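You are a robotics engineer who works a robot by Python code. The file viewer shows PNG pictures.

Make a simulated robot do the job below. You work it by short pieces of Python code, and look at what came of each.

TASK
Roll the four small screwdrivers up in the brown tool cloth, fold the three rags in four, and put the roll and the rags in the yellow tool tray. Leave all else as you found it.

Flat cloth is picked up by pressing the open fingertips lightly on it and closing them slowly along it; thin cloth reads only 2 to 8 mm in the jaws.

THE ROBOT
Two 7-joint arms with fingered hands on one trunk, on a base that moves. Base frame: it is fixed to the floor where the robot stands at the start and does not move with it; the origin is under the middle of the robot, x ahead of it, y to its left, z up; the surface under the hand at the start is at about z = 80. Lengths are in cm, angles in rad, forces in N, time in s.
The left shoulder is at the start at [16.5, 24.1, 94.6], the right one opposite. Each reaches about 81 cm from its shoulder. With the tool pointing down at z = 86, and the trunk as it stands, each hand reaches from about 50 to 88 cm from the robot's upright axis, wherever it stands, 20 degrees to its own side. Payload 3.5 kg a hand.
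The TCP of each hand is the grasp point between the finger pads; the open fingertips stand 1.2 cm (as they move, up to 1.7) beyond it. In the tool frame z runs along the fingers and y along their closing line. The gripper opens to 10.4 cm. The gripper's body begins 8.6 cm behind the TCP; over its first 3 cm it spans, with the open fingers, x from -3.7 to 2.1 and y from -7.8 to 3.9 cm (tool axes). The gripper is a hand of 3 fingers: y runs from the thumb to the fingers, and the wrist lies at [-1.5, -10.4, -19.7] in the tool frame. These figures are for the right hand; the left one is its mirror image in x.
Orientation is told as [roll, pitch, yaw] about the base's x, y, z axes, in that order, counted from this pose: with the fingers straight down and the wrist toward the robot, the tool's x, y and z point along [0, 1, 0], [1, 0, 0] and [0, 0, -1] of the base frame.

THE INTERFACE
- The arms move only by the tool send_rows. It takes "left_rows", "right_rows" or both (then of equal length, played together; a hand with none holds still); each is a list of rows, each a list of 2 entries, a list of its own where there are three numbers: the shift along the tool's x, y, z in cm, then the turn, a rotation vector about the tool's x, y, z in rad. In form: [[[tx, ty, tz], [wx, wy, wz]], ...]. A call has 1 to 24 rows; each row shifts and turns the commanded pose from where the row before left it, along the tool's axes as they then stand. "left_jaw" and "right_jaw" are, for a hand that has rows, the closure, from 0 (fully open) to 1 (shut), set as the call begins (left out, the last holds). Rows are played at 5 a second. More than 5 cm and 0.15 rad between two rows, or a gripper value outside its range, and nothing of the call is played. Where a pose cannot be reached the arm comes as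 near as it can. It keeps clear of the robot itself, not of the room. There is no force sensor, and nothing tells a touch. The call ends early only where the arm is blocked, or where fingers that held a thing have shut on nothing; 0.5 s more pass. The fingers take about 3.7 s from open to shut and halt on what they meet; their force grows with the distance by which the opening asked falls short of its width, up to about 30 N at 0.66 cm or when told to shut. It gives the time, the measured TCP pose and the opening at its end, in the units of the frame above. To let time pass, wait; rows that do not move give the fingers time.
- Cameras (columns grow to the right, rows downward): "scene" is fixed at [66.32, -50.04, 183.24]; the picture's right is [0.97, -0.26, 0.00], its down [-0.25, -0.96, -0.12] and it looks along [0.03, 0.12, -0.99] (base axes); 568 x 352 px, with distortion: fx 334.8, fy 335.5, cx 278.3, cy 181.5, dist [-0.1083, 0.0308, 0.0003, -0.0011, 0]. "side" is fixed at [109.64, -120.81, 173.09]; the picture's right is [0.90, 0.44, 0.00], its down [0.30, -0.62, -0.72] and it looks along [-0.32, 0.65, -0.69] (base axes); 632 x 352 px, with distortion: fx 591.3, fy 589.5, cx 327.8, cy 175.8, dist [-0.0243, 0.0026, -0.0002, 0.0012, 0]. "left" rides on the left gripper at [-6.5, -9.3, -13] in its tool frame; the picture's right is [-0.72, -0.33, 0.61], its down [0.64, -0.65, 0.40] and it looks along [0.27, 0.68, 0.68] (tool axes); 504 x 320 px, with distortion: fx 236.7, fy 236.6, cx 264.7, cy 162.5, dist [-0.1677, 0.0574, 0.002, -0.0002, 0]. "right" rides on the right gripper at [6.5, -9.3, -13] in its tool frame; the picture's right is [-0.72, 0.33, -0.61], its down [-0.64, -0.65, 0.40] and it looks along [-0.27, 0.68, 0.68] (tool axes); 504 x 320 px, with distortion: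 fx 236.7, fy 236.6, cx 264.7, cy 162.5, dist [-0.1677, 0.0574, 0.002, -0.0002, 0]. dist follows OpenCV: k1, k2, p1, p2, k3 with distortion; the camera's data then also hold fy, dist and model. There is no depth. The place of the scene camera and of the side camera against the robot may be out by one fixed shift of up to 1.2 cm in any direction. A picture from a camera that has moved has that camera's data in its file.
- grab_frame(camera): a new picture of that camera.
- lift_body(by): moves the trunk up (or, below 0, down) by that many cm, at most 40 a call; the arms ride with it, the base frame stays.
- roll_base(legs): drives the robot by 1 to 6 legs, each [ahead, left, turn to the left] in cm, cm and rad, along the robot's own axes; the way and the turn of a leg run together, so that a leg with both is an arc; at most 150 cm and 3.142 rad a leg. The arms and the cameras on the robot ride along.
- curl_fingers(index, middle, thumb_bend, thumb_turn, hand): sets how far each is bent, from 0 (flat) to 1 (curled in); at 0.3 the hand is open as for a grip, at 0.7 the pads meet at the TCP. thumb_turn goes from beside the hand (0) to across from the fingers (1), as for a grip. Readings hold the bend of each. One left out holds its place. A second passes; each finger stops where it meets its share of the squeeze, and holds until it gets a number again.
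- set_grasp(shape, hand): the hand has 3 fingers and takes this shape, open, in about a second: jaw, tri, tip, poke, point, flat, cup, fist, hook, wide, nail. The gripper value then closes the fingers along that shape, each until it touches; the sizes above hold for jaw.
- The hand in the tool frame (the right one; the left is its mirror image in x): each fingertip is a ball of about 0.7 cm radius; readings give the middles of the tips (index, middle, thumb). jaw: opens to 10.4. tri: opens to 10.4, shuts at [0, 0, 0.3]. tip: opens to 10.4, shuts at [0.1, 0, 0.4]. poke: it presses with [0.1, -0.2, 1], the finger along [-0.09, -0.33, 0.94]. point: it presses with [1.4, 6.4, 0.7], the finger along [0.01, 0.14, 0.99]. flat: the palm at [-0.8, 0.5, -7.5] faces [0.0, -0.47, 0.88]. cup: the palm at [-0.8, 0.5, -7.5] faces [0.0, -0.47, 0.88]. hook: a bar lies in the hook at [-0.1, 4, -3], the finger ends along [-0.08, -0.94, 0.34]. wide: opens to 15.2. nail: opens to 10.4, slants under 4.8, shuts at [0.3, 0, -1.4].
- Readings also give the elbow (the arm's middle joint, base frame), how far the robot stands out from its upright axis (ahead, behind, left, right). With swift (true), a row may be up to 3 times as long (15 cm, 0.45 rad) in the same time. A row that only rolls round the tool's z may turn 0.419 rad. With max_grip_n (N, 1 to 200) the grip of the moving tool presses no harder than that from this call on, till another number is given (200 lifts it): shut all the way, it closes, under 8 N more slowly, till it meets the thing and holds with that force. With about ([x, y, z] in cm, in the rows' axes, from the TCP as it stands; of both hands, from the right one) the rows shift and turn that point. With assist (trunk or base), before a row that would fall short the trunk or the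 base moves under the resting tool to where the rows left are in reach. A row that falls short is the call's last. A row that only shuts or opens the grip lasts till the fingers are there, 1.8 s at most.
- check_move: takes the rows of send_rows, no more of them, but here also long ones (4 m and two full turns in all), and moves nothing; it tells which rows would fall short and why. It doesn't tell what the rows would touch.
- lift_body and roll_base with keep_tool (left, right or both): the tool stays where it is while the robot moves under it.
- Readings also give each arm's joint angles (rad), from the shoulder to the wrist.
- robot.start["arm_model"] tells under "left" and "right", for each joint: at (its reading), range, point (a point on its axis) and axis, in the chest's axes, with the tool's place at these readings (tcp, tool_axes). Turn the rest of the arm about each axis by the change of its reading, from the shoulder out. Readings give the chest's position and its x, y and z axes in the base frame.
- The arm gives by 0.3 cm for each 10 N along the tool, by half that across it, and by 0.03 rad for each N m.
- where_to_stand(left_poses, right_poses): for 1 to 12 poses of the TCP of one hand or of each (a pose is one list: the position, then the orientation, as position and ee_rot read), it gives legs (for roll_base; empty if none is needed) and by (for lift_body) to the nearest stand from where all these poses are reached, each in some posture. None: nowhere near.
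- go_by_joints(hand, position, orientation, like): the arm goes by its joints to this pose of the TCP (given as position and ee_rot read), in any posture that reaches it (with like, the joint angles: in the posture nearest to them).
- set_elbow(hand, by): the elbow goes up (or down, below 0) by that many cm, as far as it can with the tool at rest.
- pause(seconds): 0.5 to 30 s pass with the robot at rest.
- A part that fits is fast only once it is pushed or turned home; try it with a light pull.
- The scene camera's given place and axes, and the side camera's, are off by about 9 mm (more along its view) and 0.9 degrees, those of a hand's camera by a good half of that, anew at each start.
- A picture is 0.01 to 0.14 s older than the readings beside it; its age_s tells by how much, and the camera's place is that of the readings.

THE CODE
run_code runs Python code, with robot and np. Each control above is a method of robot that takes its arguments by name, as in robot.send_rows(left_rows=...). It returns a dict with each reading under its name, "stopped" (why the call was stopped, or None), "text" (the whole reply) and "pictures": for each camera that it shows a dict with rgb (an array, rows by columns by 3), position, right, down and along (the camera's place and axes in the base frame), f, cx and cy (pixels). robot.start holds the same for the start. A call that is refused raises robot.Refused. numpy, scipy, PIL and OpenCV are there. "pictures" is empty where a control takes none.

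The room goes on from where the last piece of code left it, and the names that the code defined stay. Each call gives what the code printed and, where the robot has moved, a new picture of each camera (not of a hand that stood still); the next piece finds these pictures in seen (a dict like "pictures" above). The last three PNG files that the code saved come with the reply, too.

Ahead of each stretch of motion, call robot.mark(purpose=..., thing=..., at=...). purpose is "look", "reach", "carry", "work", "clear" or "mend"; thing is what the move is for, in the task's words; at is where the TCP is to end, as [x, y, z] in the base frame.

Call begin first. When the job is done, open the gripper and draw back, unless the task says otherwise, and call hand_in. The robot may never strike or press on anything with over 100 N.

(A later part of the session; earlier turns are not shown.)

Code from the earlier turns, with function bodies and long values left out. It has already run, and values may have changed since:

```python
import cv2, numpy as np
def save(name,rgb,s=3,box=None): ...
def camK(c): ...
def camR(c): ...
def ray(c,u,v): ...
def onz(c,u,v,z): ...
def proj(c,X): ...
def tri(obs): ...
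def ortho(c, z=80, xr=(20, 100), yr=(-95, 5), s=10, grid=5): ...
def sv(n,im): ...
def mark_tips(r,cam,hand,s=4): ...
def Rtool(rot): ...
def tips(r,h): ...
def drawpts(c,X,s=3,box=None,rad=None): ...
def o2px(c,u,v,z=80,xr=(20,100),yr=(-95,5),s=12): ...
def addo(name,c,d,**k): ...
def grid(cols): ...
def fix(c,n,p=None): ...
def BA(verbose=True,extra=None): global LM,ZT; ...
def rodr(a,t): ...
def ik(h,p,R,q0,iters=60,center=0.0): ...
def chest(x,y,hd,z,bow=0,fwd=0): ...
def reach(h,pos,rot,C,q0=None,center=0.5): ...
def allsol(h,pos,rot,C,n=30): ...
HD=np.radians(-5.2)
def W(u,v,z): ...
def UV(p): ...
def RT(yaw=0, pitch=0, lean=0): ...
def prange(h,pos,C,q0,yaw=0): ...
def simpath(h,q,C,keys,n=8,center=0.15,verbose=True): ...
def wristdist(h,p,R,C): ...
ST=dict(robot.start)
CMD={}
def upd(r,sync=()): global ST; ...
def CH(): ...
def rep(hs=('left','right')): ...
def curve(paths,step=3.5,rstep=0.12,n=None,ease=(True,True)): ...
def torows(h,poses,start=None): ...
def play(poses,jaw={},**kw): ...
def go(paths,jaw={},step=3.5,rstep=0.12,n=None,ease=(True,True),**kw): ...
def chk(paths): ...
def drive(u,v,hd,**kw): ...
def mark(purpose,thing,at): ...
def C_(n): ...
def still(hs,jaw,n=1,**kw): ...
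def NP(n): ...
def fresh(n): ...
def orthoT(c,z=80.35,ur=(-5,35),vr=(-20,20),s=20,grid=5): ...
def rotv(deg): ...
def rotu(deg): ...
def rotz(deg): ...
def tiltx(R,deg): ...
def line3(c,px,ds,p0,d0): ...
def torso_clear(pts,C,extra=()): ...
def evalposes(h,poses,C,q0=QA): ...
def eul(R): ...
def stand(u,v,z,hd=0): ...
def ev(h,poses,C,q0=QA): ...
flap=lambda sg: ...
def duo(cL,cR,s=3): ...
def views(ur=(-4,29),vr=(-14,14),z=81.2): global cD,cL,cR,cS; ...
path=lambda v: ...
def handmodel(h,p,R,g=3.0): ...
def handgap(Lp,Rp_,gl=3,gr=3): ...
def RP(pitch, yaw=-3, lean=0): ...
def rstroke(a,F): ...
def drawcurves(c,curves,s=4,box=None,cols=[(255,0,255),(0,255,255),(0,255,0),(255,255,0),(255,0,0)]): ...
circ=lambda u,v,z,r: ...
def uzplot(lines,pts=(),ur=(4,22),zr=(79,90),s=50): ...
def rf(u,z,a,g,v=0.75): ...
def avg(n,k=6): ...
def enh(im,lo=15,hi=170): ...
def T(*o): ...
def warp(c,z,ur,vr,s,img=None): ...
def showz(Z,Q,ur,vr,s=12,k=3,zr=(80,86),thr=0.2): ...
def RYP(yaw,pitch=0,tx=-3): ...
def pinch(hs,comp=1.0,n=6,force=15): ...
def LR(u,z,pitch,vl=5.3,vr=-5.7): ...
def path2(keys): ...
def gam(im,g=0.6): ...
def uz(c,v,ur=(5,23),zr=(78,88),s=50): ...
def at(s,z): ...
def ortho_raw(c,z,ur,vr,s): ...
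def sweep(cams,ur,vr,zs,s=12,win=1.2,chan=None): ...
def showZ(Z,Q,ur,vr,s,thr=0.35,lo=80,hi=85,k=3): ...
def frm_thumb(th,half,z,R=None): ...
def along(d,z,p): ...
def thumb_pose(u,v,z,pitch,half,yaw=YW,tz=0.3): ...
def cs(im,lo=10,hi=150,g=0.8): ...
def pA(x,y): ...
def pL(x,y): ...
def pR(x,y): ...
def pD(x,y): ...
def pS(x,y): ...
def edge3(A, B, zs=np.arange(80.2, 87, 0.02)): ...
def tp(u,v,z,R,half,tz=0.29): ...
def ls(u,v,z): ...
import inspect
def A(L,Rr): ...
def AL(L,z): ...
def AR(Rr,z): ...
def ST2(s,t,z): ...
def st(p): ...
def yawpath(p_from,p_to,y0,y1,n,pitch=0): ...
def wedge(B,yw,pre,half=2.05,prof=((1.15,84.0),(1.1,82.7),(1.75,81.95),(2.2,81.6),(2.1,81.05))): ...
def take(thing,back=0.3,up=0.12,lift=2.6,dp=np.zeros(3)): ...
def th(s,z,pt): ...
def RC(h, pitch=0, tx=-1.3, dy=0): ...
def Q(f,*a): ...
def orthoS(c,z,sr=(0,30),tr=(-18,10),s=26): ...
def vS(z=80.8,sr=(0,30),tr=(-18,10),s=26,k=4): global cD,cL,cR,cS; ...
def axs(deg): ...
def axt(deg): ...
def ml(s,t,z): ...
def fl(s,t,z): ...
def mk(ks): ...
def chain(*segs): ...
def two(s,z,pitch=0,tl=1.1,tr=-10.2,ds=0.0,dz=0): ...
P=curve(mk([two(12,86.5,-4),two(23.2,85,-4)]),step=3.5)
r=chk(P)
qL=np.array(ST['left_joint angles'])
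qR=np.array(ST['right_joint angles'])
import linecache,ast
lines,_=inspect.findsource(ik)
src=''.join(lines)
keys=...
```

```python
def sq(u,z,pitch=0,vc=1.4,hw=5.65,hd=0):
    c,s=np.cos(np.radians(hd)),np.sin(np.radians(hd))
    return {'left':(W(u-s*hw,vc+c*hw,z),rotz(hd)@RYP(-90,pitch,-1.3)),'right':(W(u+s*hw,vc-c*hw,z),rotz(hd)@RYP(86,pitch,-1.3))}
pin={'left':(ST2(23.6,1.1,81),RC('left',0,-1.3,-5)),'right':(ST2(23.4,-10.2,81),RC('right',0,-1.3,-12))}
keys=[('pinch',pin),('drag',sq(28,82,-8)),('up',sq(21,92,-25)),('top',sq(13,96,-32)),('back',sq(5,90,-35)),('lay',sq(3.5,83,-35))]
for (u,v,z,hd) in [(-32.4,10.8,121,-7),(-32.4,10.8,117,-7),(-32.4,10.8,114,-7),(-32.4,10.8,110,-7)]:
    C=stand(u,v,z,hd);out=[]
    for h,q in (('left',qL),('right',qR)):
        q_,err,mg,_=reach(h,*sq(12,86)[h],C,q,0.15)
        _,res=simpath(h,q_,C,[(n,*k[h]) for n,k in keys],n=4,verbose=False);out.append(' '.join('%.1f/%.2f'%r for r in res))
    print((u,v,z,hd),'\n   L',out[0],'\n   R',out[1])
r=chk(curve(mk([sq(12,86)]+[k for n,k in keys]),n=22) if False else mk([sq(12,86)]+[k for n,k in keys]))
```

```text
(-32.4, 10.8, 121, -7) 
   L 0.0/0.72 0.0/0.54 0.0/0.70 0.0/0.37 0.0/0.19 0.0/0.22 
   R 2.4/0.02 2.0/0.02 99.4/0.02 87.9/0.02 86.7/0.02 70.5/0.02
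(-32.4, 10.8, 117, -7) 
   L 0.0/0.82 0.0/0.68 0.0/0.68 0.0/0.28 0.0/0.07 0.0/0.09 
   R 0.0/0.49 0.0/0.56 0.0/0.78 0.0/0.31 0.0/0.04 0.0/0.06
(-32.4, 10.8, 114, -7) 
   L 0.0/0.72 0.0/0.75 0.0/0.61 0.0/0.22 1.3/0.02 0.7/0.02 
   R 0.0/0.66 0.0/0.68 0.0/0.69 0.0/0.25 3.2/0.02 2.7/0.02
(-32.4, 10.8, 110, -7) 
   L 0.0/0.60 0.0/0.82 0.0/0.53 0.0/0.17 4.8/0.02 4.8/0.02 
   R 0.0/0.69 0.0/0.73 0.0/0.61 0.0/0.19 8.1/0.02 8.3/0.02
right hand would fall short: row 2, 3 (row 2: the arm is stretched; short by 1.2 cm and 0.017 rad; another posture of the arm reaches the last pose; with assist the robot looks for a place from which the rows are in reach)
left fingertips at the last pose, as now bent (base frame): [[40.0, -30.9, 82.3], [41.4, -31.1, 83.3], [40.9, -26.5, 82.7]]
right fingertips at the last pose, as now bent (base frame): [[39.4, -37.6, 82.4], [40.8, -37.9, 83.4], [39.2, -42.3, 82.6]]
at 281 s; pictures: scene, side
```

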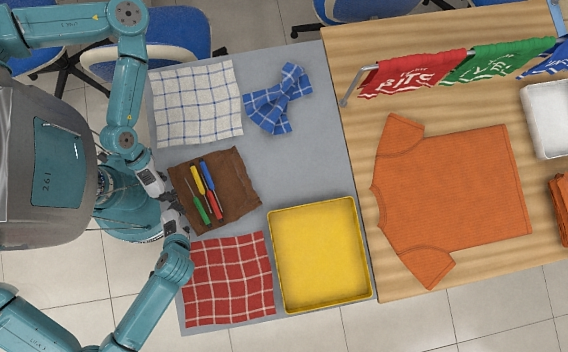

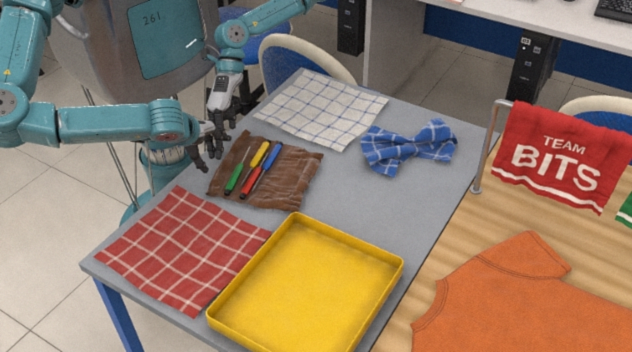

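```python
def up(k,dz): return {h:(k[h][0]+np.array([0,0,dz]),k[h][1]) for h in k}
k1={'left':(ST2(20,1.1,89.5),pin['left'][1]),'right':(ST2(19.8,-10.2,89.5),pin['right'][1])}
P=curve(mk([k1]),step=3.6)
r=chk(P)
if 'every row' in r['text']:
    mark('reach','brown tool cloth',pin['right'][0])
    play(P)
    r=robot.lift_body(by=-4);upd(r,('left','right'))
    P=curve(mk([up(pin,3.2)]),step=2.2)
    r=chk(P)
    if 'every row' in r['text']: play(P)
    rep()
    vS(sr=(0,30))
```

```text
every row is in reach
left fingertips at the last pose, as now bent (base frame): [[55.5, -33.2, 89.1], [57.2, -33.1, 89.2], [55.7, -28.6, 89.1]]
right fingertips at the last pose, as now bent (base frame): [[57.0, -39.8, 89.1], [58.7, -39.9, 89.1], [57.4, -44.4, 89.1]]
every row is in reach
left fingertips at the last pose, as now bent (base frame): [[59.0, -32.7, 83.7], [60.7, -32.7, 83.7], [59.2, -28.2, 83.7]]
right fingertips at the last pose, as now bent (base frame): [[60.6, -39.2, 83.8], [62.3, -39.3, 83.8], [61.0, -43.9, 83.8]]
t 285.2 stopped: None base [5.05, -21.8, -0.213] chest [10.61, -23.09, 116.98]
  left uvz [22.54  7.02 84.08] err [ 0.01 -0.15 -0.12] rot err 0.003 w 2.96 elbow [44.5, 3.8, 103.3] q [ 1.21  0.4  -1.18  1.38  1.36 -1.02 -0.49]
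     tips [[22.37, 4.81, 83.65], [24.0, 4.96, 83.72], [22.17, 9.21, 83.76]] tool [[-0.54, 2.14, 0.48], [1.09, 2.27, 0.41], [0.01, -2.23, 0.27]] bend [0.58, 0.58, 0.59, 1.0]
  right uvz [25.22 -3.82 84.14] err [-0.02 -0.02 -0.06] rot err 0.007 w 3.13 elbow [34.3, -54.8, 104.7] q [ 1.26  0.13 -0.79  0.71  1.39 -1.48 -1.4 ]
     tips [[24.5, -1.64, 83.83], [26.25, -1.42, 83.8], [25.34, -6.16, 83.82]] tool [[0.6, 2.21, 0.34], [-1.16, 2.34, 0.38], [0.01, -2.35, 0.28]] bend [0.58, 0.58, 0.58, 1.0]
at 285 s; pictures: scene, right, left, side, a.png, b.png, c.png
```

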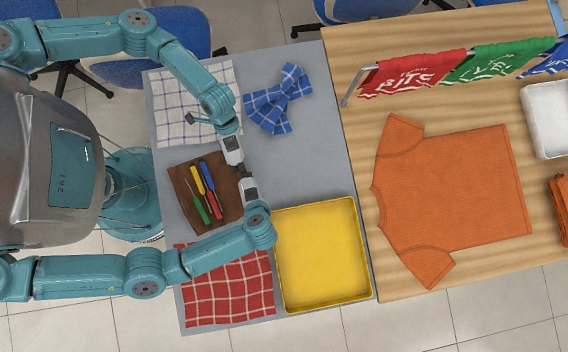

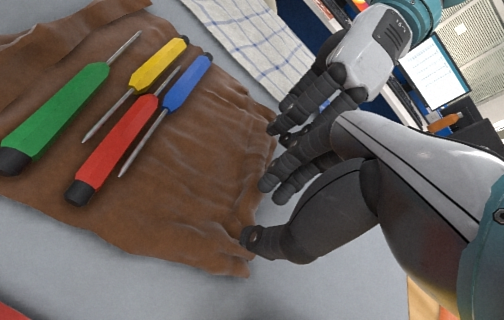

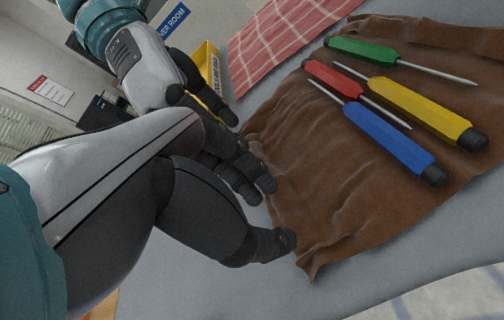

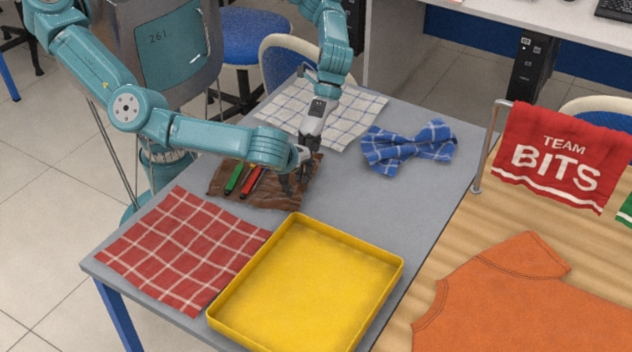

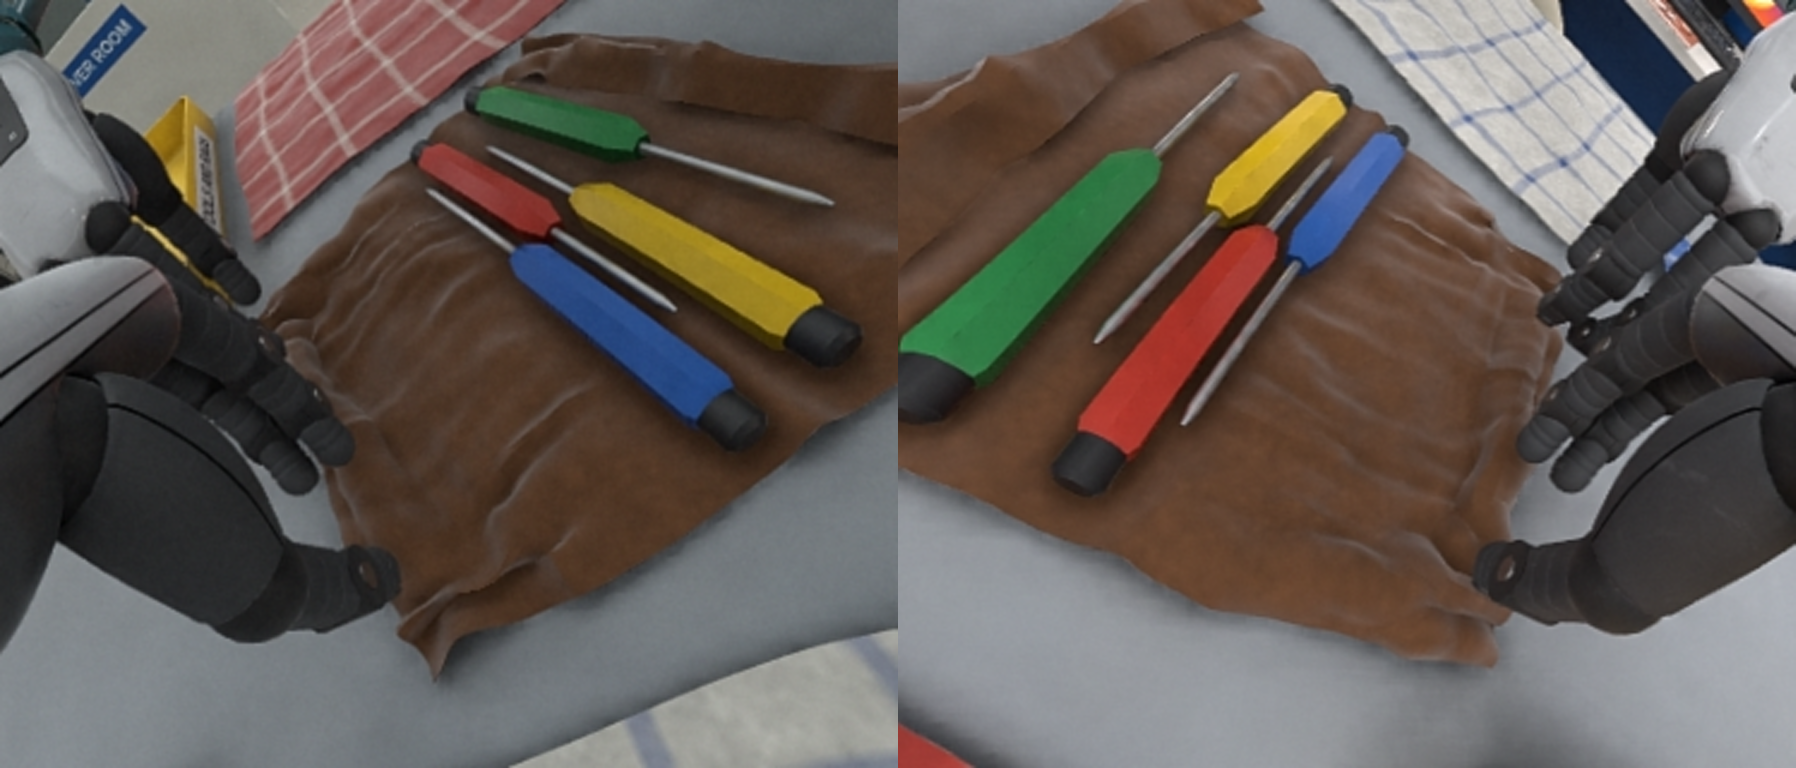

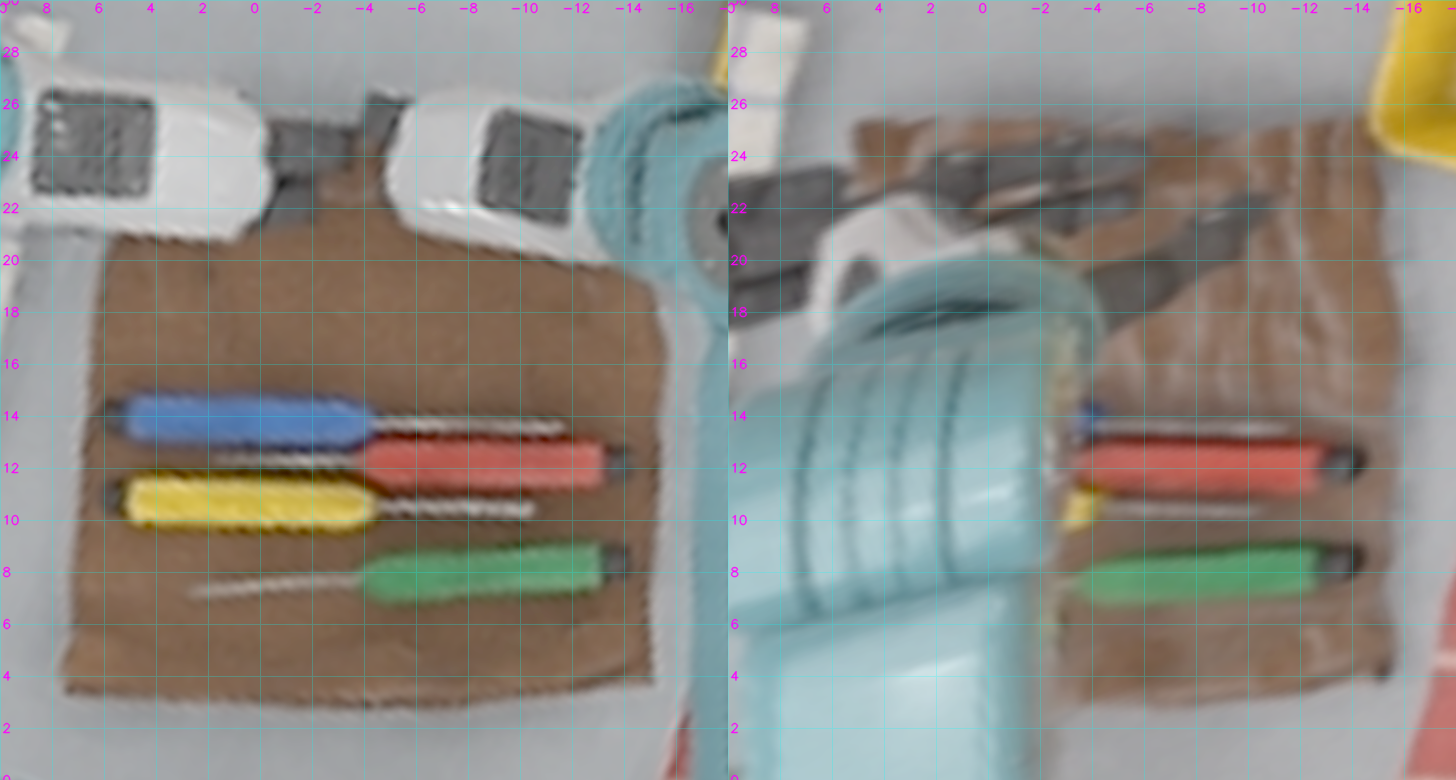

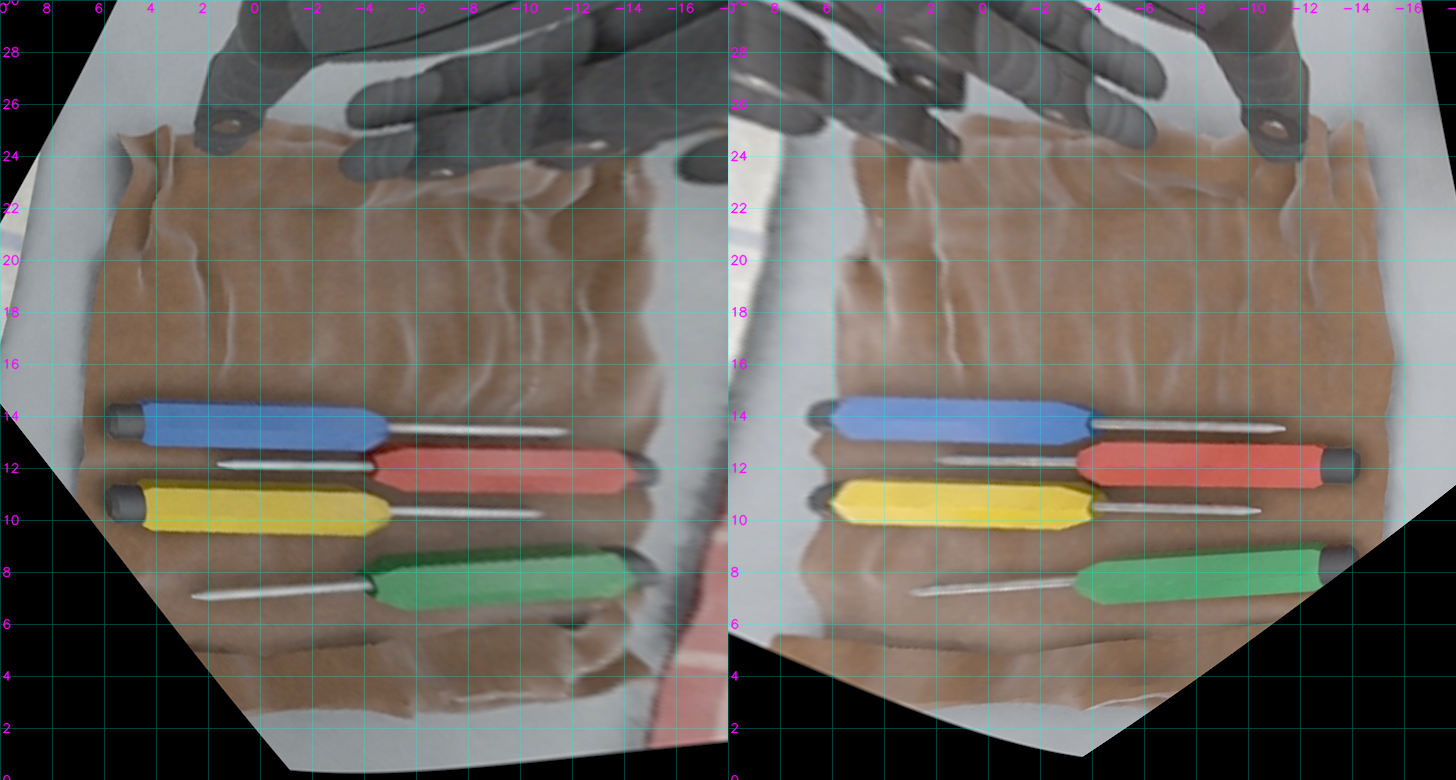

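```python
def two(s,z,pitch=0,tl=1.8,tr=-9.8,ds=0.0,dz=0):
    return {'left':(ST2(s,tl,z),RC('left',pitch)),'right':(ST2(s+ds,tr,z+dz),RC('right',pitch))}
P=chain((mk([two(18.6,83.2,ds=-0.6),two(16.9,81.8,ds=-0.6,dz=-0.2)]),dict(step=2.0,ease=(True,False))),(mk([two(13.7,81.8,ds=-0.6,dz=-0.2)]),dict(step=0.7,ease=(False,True))))
print(len(P['left']));r=chk(P)
if 'every row' in r['text']:
    mark('work','screwdrivers',P['right'][-1][0])
    play(P)
    rep()
    vS(sr=(-1,27))
```

```text
11
every row is in reach
left fingertips at the last pose, as now bent (base frame): [[49.3, -33.8, 81.4], [51.0, -33.6, 81.4], [49.1, -29.2, 81.4]]
right fingertips at the last pose, as now bent (base frame): [[49.9, -40.8, 81.1], [51.6, -40.5, 81.2], [51.3, -45.2, 81.2]]
t 287.6 stopped: None base [5.05, -21.8, -0.213] chest [10.62, -23.08, 116.98]
  left uvz [12.77  5.18 81.71] err [-0.   -0.11 -0.09] rot err 0.004 w 2.96 elbow [42.0, 6.5, 100.0] q [ 1.06  0.48 -1.25  1.8   0.99 -1.    0.01]
     tips [[12.82, 2.96, 81.28], [14.42, 3.27, 81.35], [12.2, 7.33, 81.39]] tool [[-0.54, 2.14, 0.48], [1.09, 2.27, 0.41], [0.01, -2.23, 0.27]] bend [0.58, 0.58, 0.59, 1.0]
  right uvz [15.24 -6.09 81.51] err [ 0.04 -0.02 -0.09] rot err 0.008 w 3.13 elbow [27.4, -61.0, 98.5] q [ 0.98  0.39 -0.77  1.3   1.43 -1.59 -1.33]
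     tips [[14.09, -4.11, 81.2], [15.76, -3.53, 81.17], [15.82, -8.36, 81.19]] tool [[0.6, 2.21, 0.34], [-1.16, 2.34, 0.38], [0.01, -2.35, 0.28]] bend [0.58, 0.58, 0.58, 1.0]
at 288 s; pictures: scene, right, left, side, a.png, b.png, c.png
```

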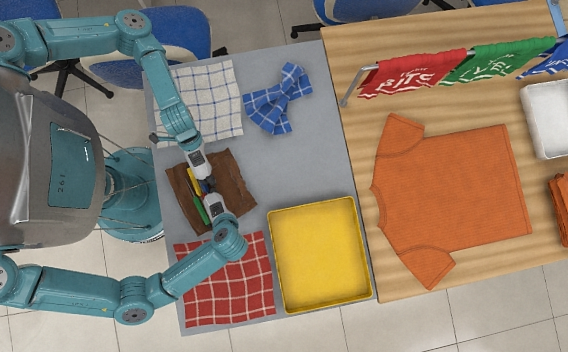

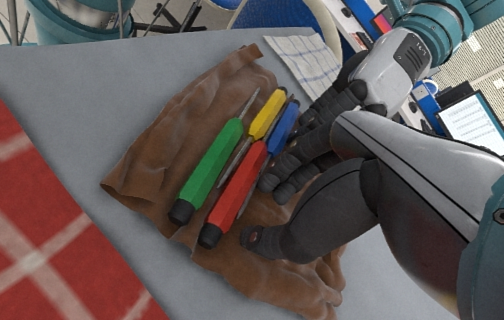

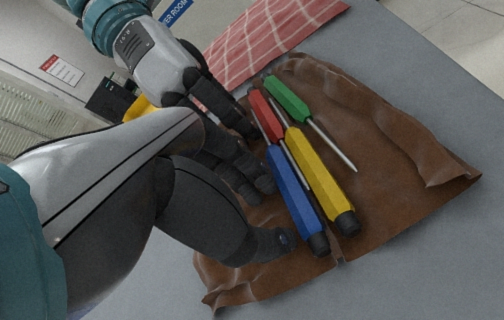

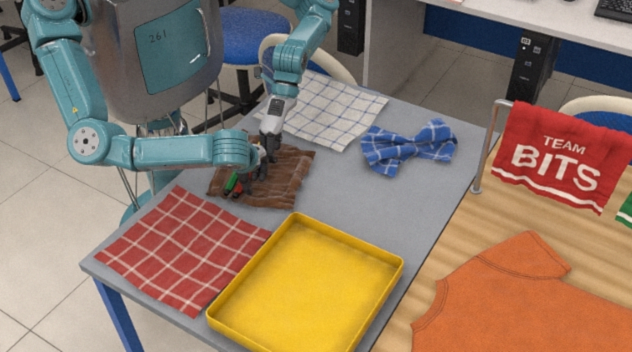

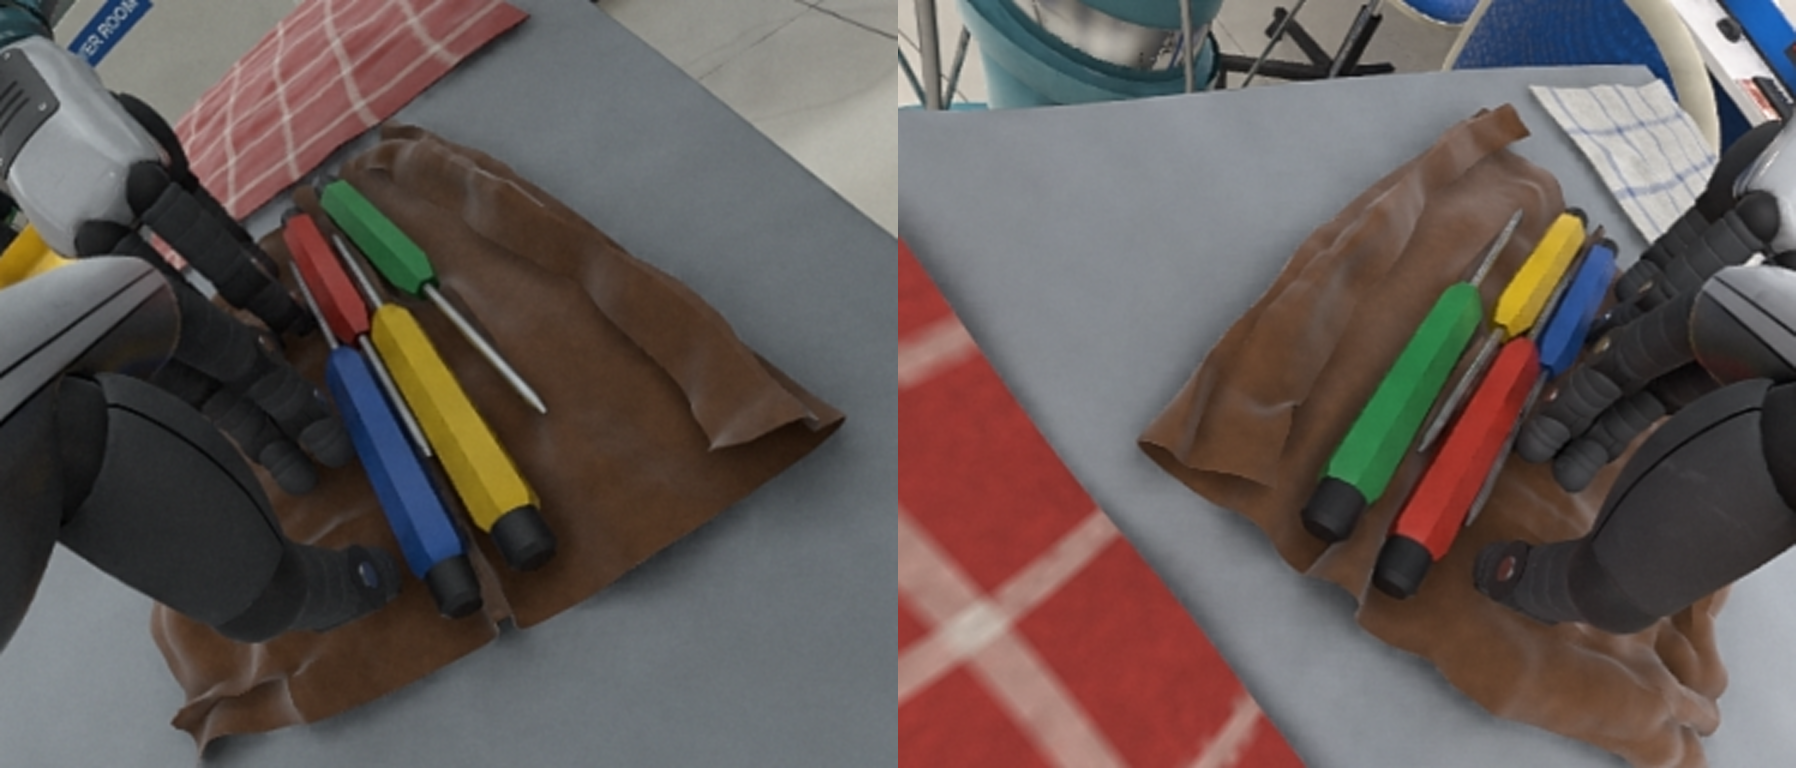

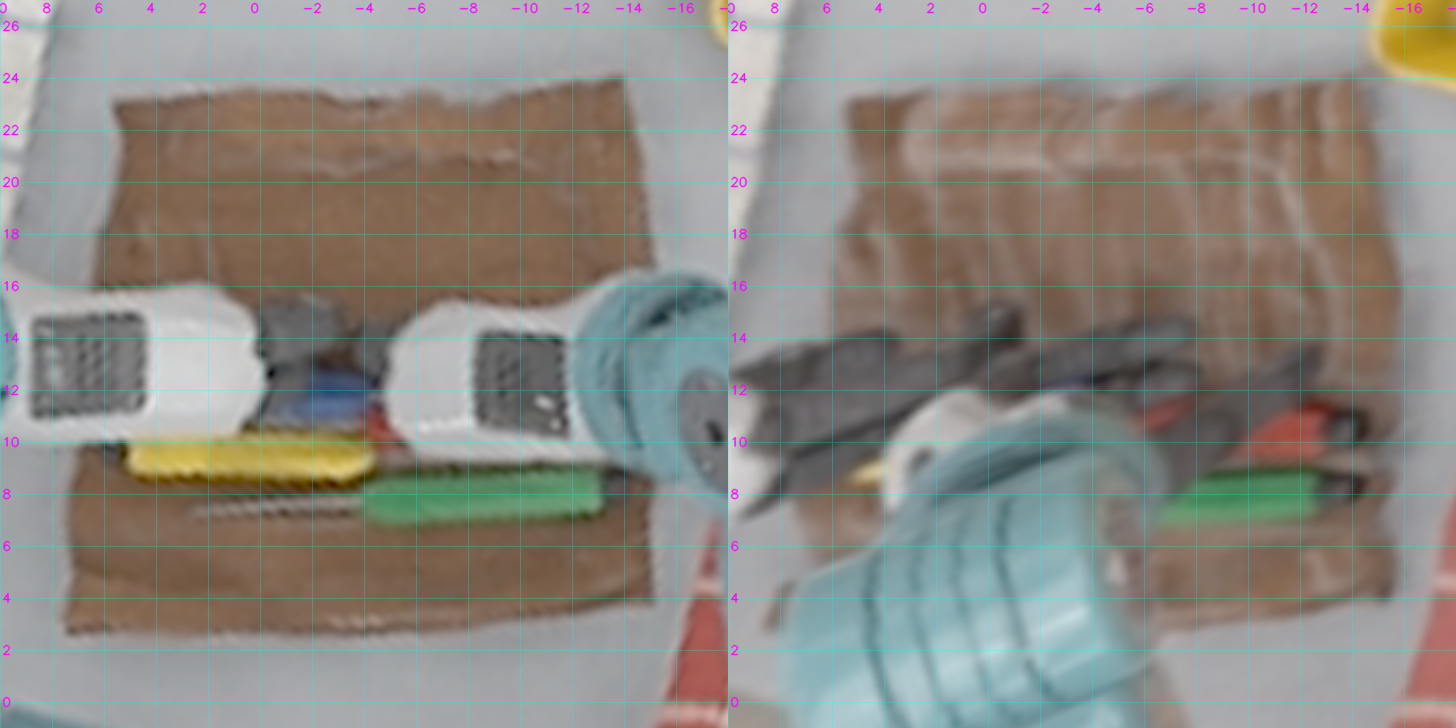

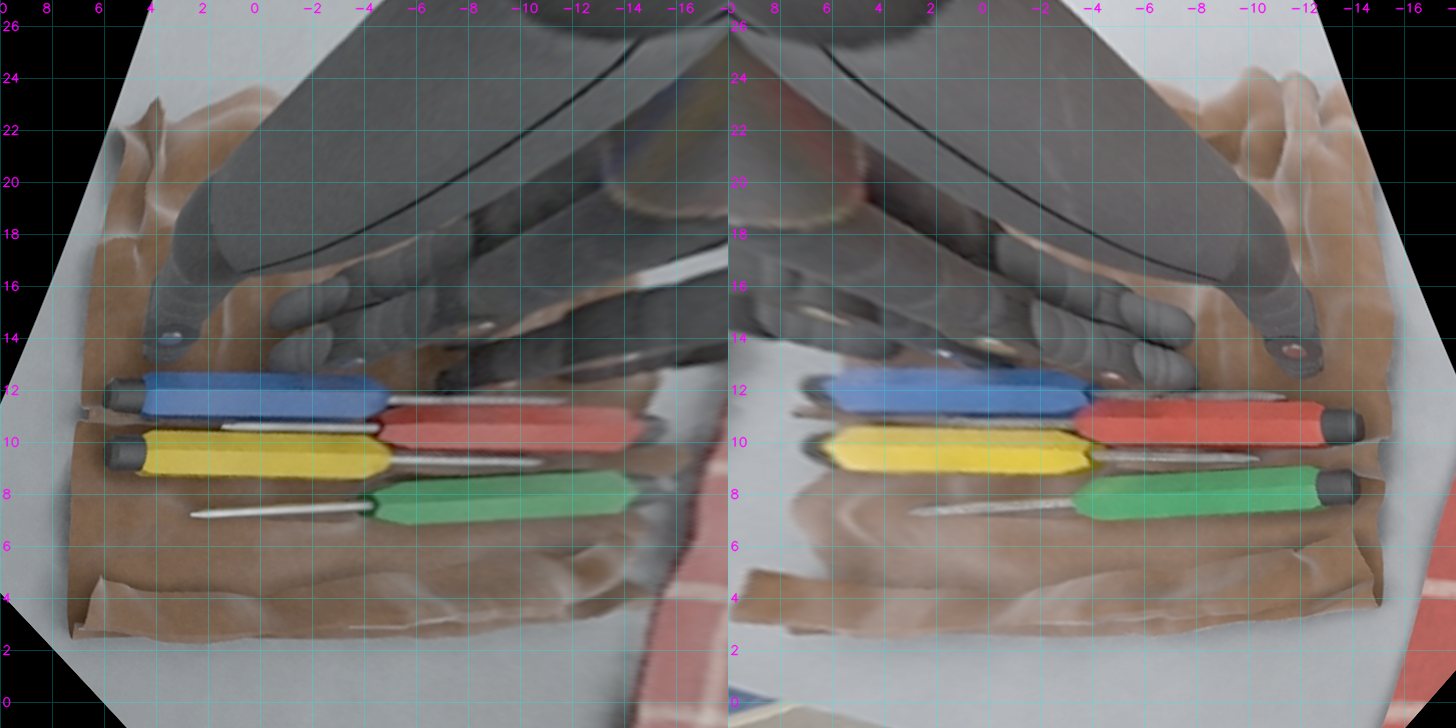

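```python
RLf=RC('left',0,-0.8);RRd=RC('right',0,-1.3,-5)
KL=[(ST2(14.3,1.6,82.2),RLf),(ST2(14.3,0.2,82.6),RLf),(ST2(14.0,-3.6,82.2),RLf),(ST2(13.4,-4.0,81.62),RLf)]
KR=[(ST2(14.5,-10,83.2),CMD['right'][1]),(ST2(20.5,-9,84),RRd),(ST2(21.2,-5.8,83),RRd),(ST2(21.2,-5.2,81.18),RRd)]
P=curve({'left':KL,'right':KR},step=2.0)
print(len(P['left']),[handgap(a,b,3.5,2.3)[0] for a,b in zip(P['left'],P['right'])])
r=chk(P)
if 'every row' in r['text'] and min(handgap(a,b,3.5,2.3)[0] for a,b in zip(P['left'],P['right']))>0.3:
    mark('reach','brown tool cloth',KR[-1][0])
    play(P,{'left':0.46})
    rep()
    vS(sr=(-1,27))
```

```text
10 [1.6, 1.7, 1.6, 1.5, 2.1, 2.3, 1.6, 1.6, 1.9, 2.1]
every row is in reach
left fingertips at the last pose, as now bent (base frame): [[50.0, -39.5, 81.2], [51.7, -39.3, 81.2], [49.8, -35.0, 81.2]]
right fingertips at the last pose, as now bent (base frame): [[57.3, -34.8, 80.7], [59.0, -34.6, 80.7], [58.3, -39.3, 80.7]]
t 290.1 stopped: None base [5.05, -21.8, -0.213] chest [10.59, -23.08, 116.98]
  left uvz [13.98 -0.54 81.58] err [-0.02 -0.14 -0.04] rot err 0.005 w 5.63 elbow [43.0, 0.7, 100.2] q [ 1.12  0.29 -1.29  1.6   0.98 -1.    0.02]
     tips [[14.32, -4.06, 81.29], [15.96, -3.68, 81.22], [13.01, 2.89, 81.3]] tool [[-0.59, 3.49, 0.35], [1.09, 3.55, 0.41], [-0.03, -3.56, 0.22]] bend [0.49, 0.48, 0.48, 1.0]
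  right uvz [21.85  0.47 81.31] err [0.02 0.01 0.13] rot err 0.010 w 3.16 elbow [33.1, -53.6, 101.7] q [ 1.15  0.1  -0.81  0.85  1.35 -1.48 -1.39]
     tips [[20.88, 2.55, 81.0], [22.59, 2.98, 80.98], [22.32, -1.91, 81.01]] tool [[0.6, 2.21, 0.34], [-1.16, 2.34, 0.38], [-0.05, -2.43, 0.26]] bend [0.58, 0.58, 0.58, 1.0]
at 290 s; pictures: scene, right, left, side, a.png, b.png, c.png
```

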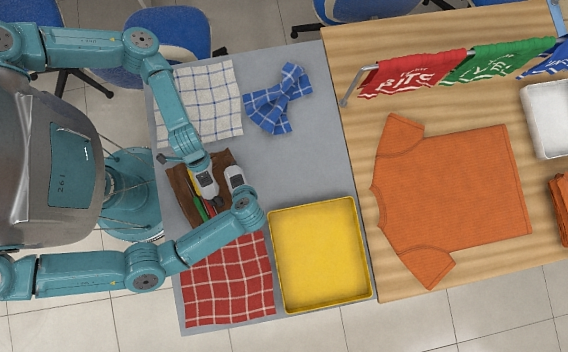

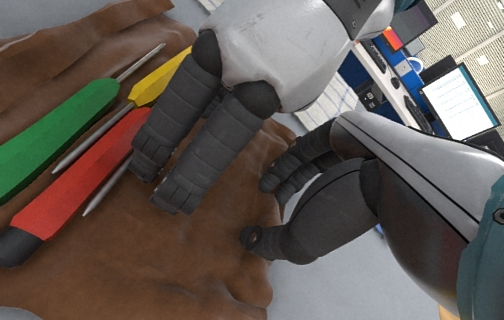

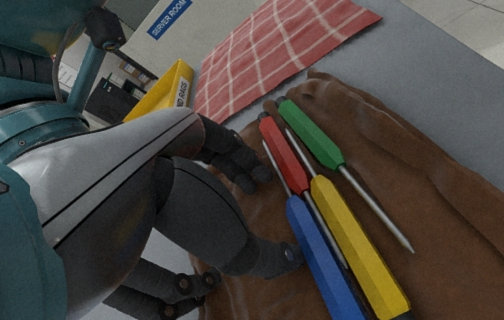

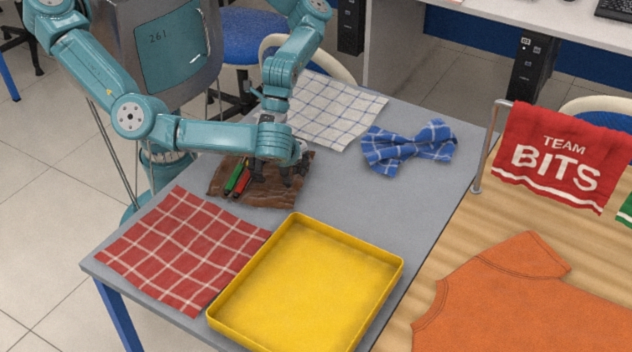

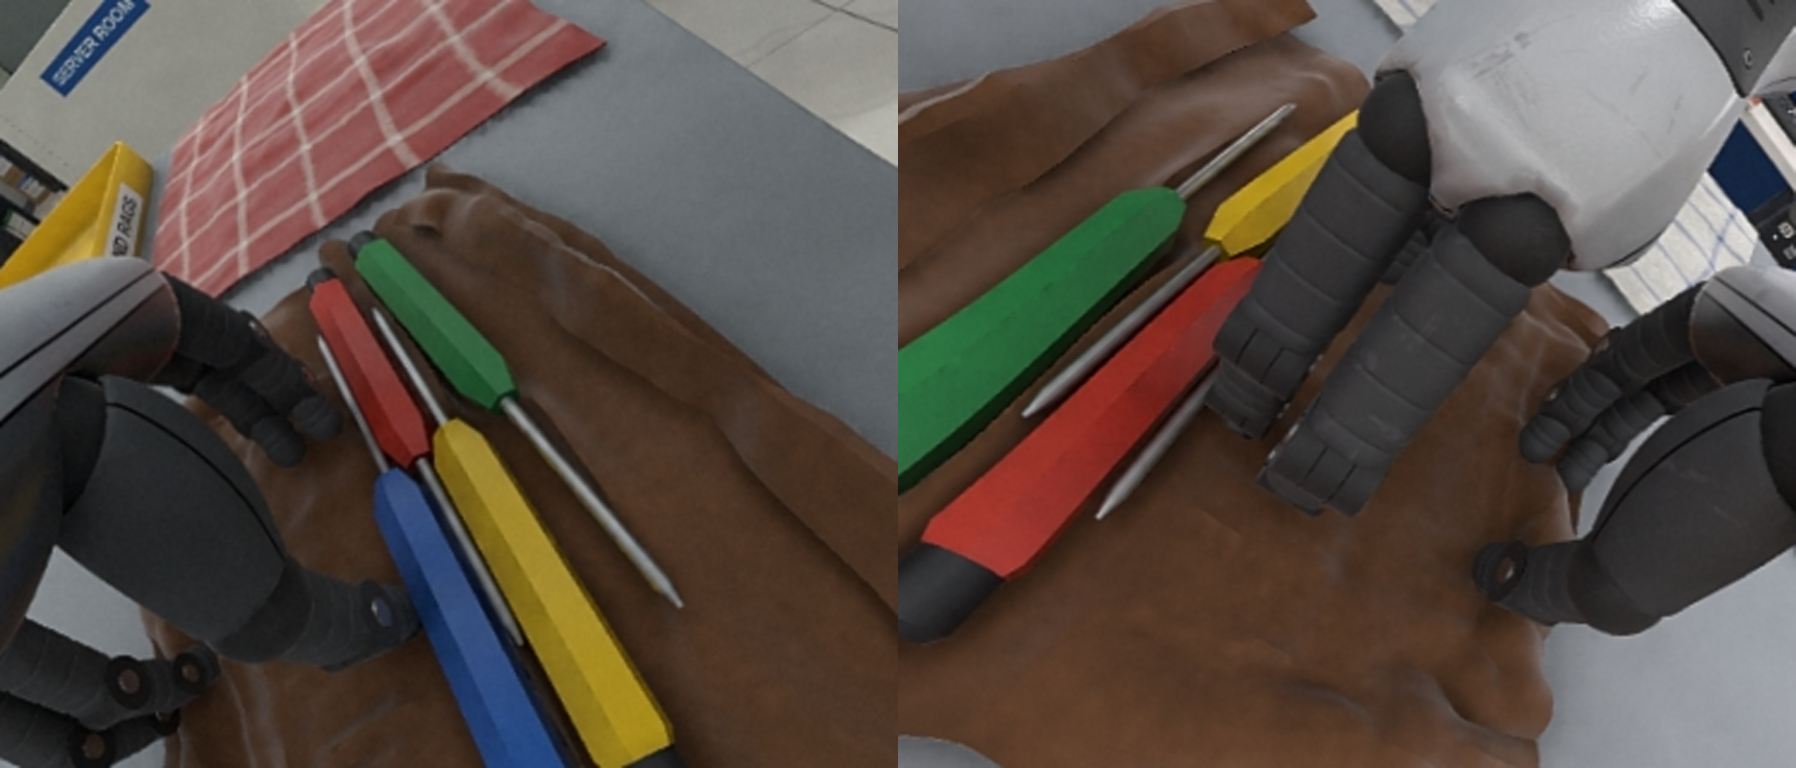

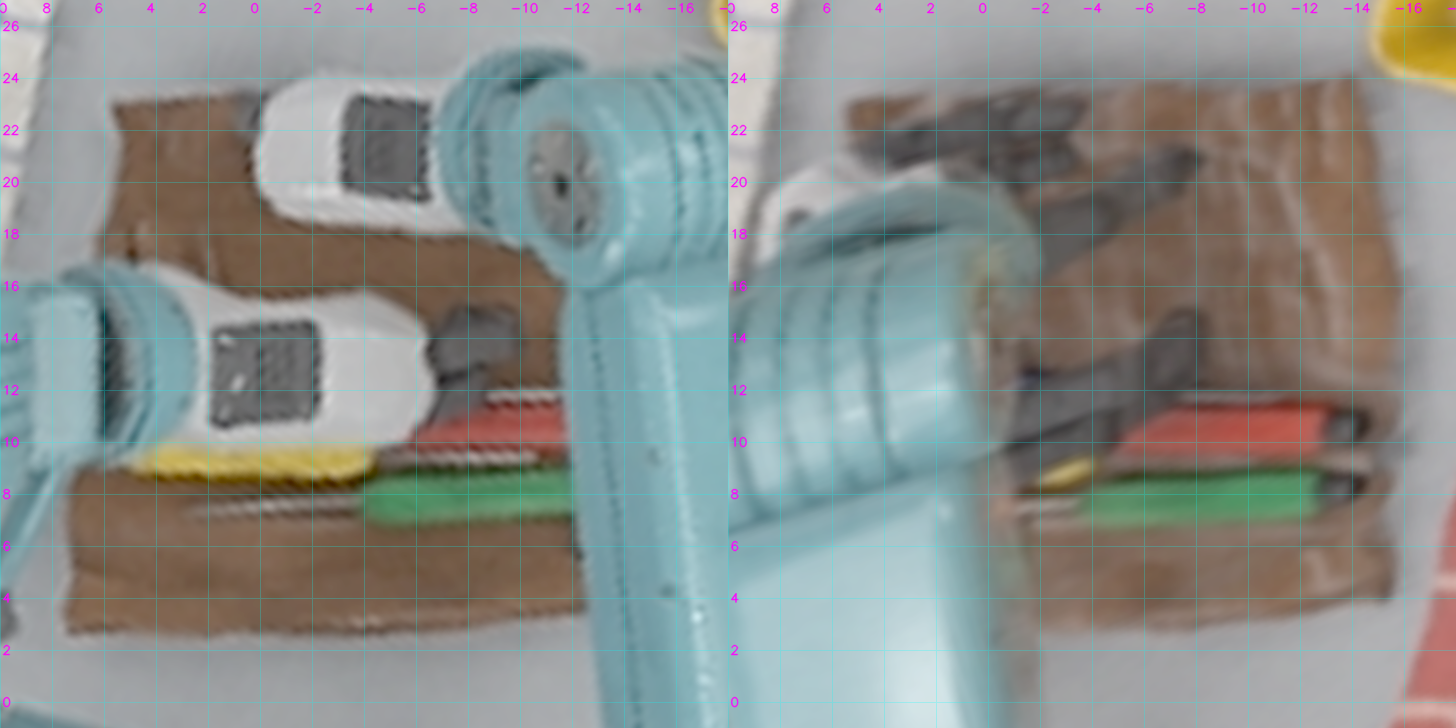

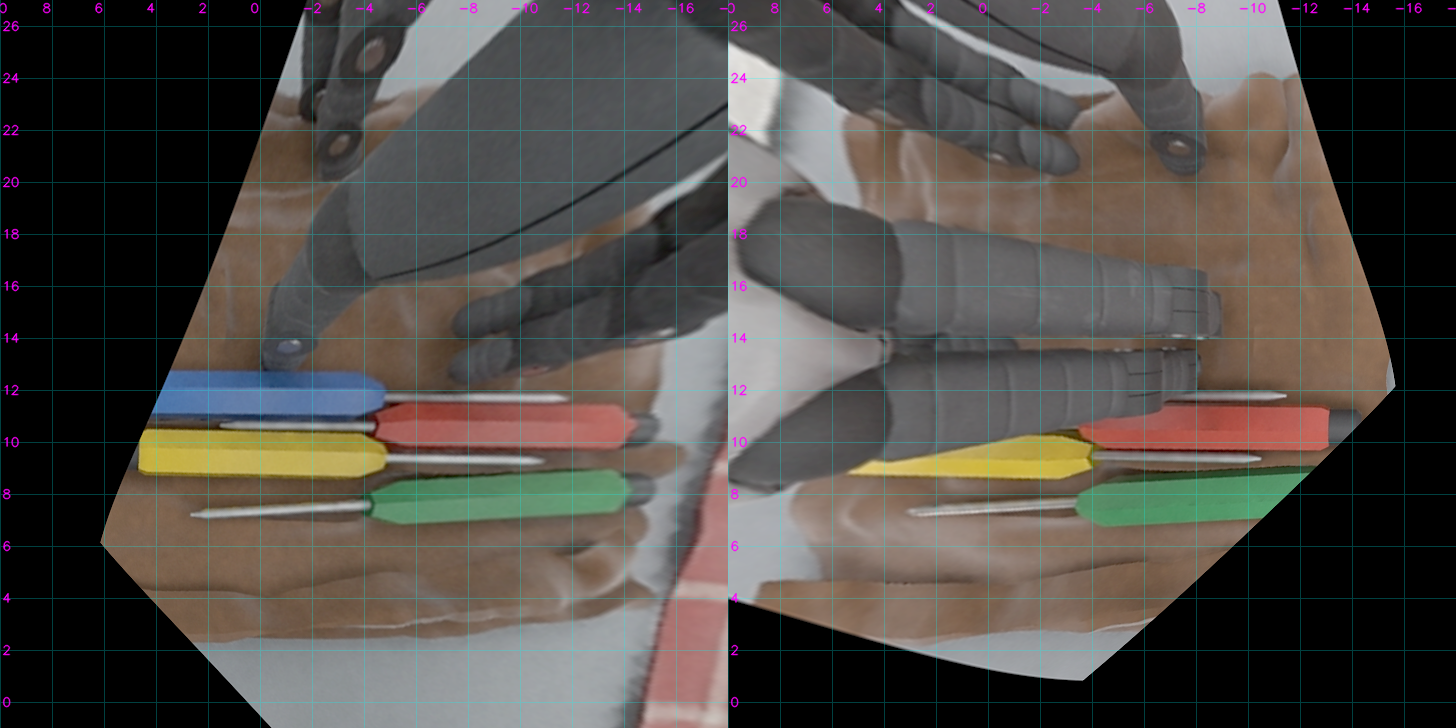

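```python
P=curve({'right':[(ST2(24.0,-5.2,81.15),RRd)]},step=0.6)
r=chk(P)
if 'every row' in r['text']:
    mark('work','brown tool cloth',P['right'][-1][0])
    play(P)
    rep()
    vS(sr=(-1,27))
```

```text
every row is in reach
right fingertips at the last pose, as now bent (base frame): [[60.1, -34.3, 80.7], [61.8, -34.1, 80.7], [61.1, -38.9, 80.7]]
t 292.0 stopped: None base [5.05, -21.8, -0.213] chest [10.57, -23.07, 116.96]
  left uvz [13.96 -0.52 81.58] err [-0.03 -0.12 -0.04] rot err 0.005 w 5.63 elbow [43.0, 0.7, 100.2] q [ 1.12  0.29 -1.29  1.6   0.98 -1.    0.02]
     tips [[14.31, -4.04, 81.29], [15.95, -3.66, 81.22], [13.0, 2.91, 81.3]] tool [[-0.59, 3.49, 0.35], [1.09, 3.55, 0.41], [-0.03, -3.56, 0.22]] bend [0.49, 0.48, 0.48, 1.0]
  right uvz [24.55  1.24 81.31] err [0.03 0.05 0.16] rot err 0.009 w 3.19 elbow [35.7, -49.4, 105.9] q [ 1.3  -0.05 -0.79  0.44  1.35 -1.45 -1.58]
     tips [[23.58, 3.32, 81.0], [25.29, 3.75, 80.97], [24.98, -1.02, 81.02]] tool [[0.6, 2.21, 0.34], [-1.16, 2.34, 0.38], [-0.04, -2.3, 0.25]] bend [0.58, 0.58, 0.57, 1.0]
at 292 s; pictures: scene, right, side, a.png, b.png, c.png
```

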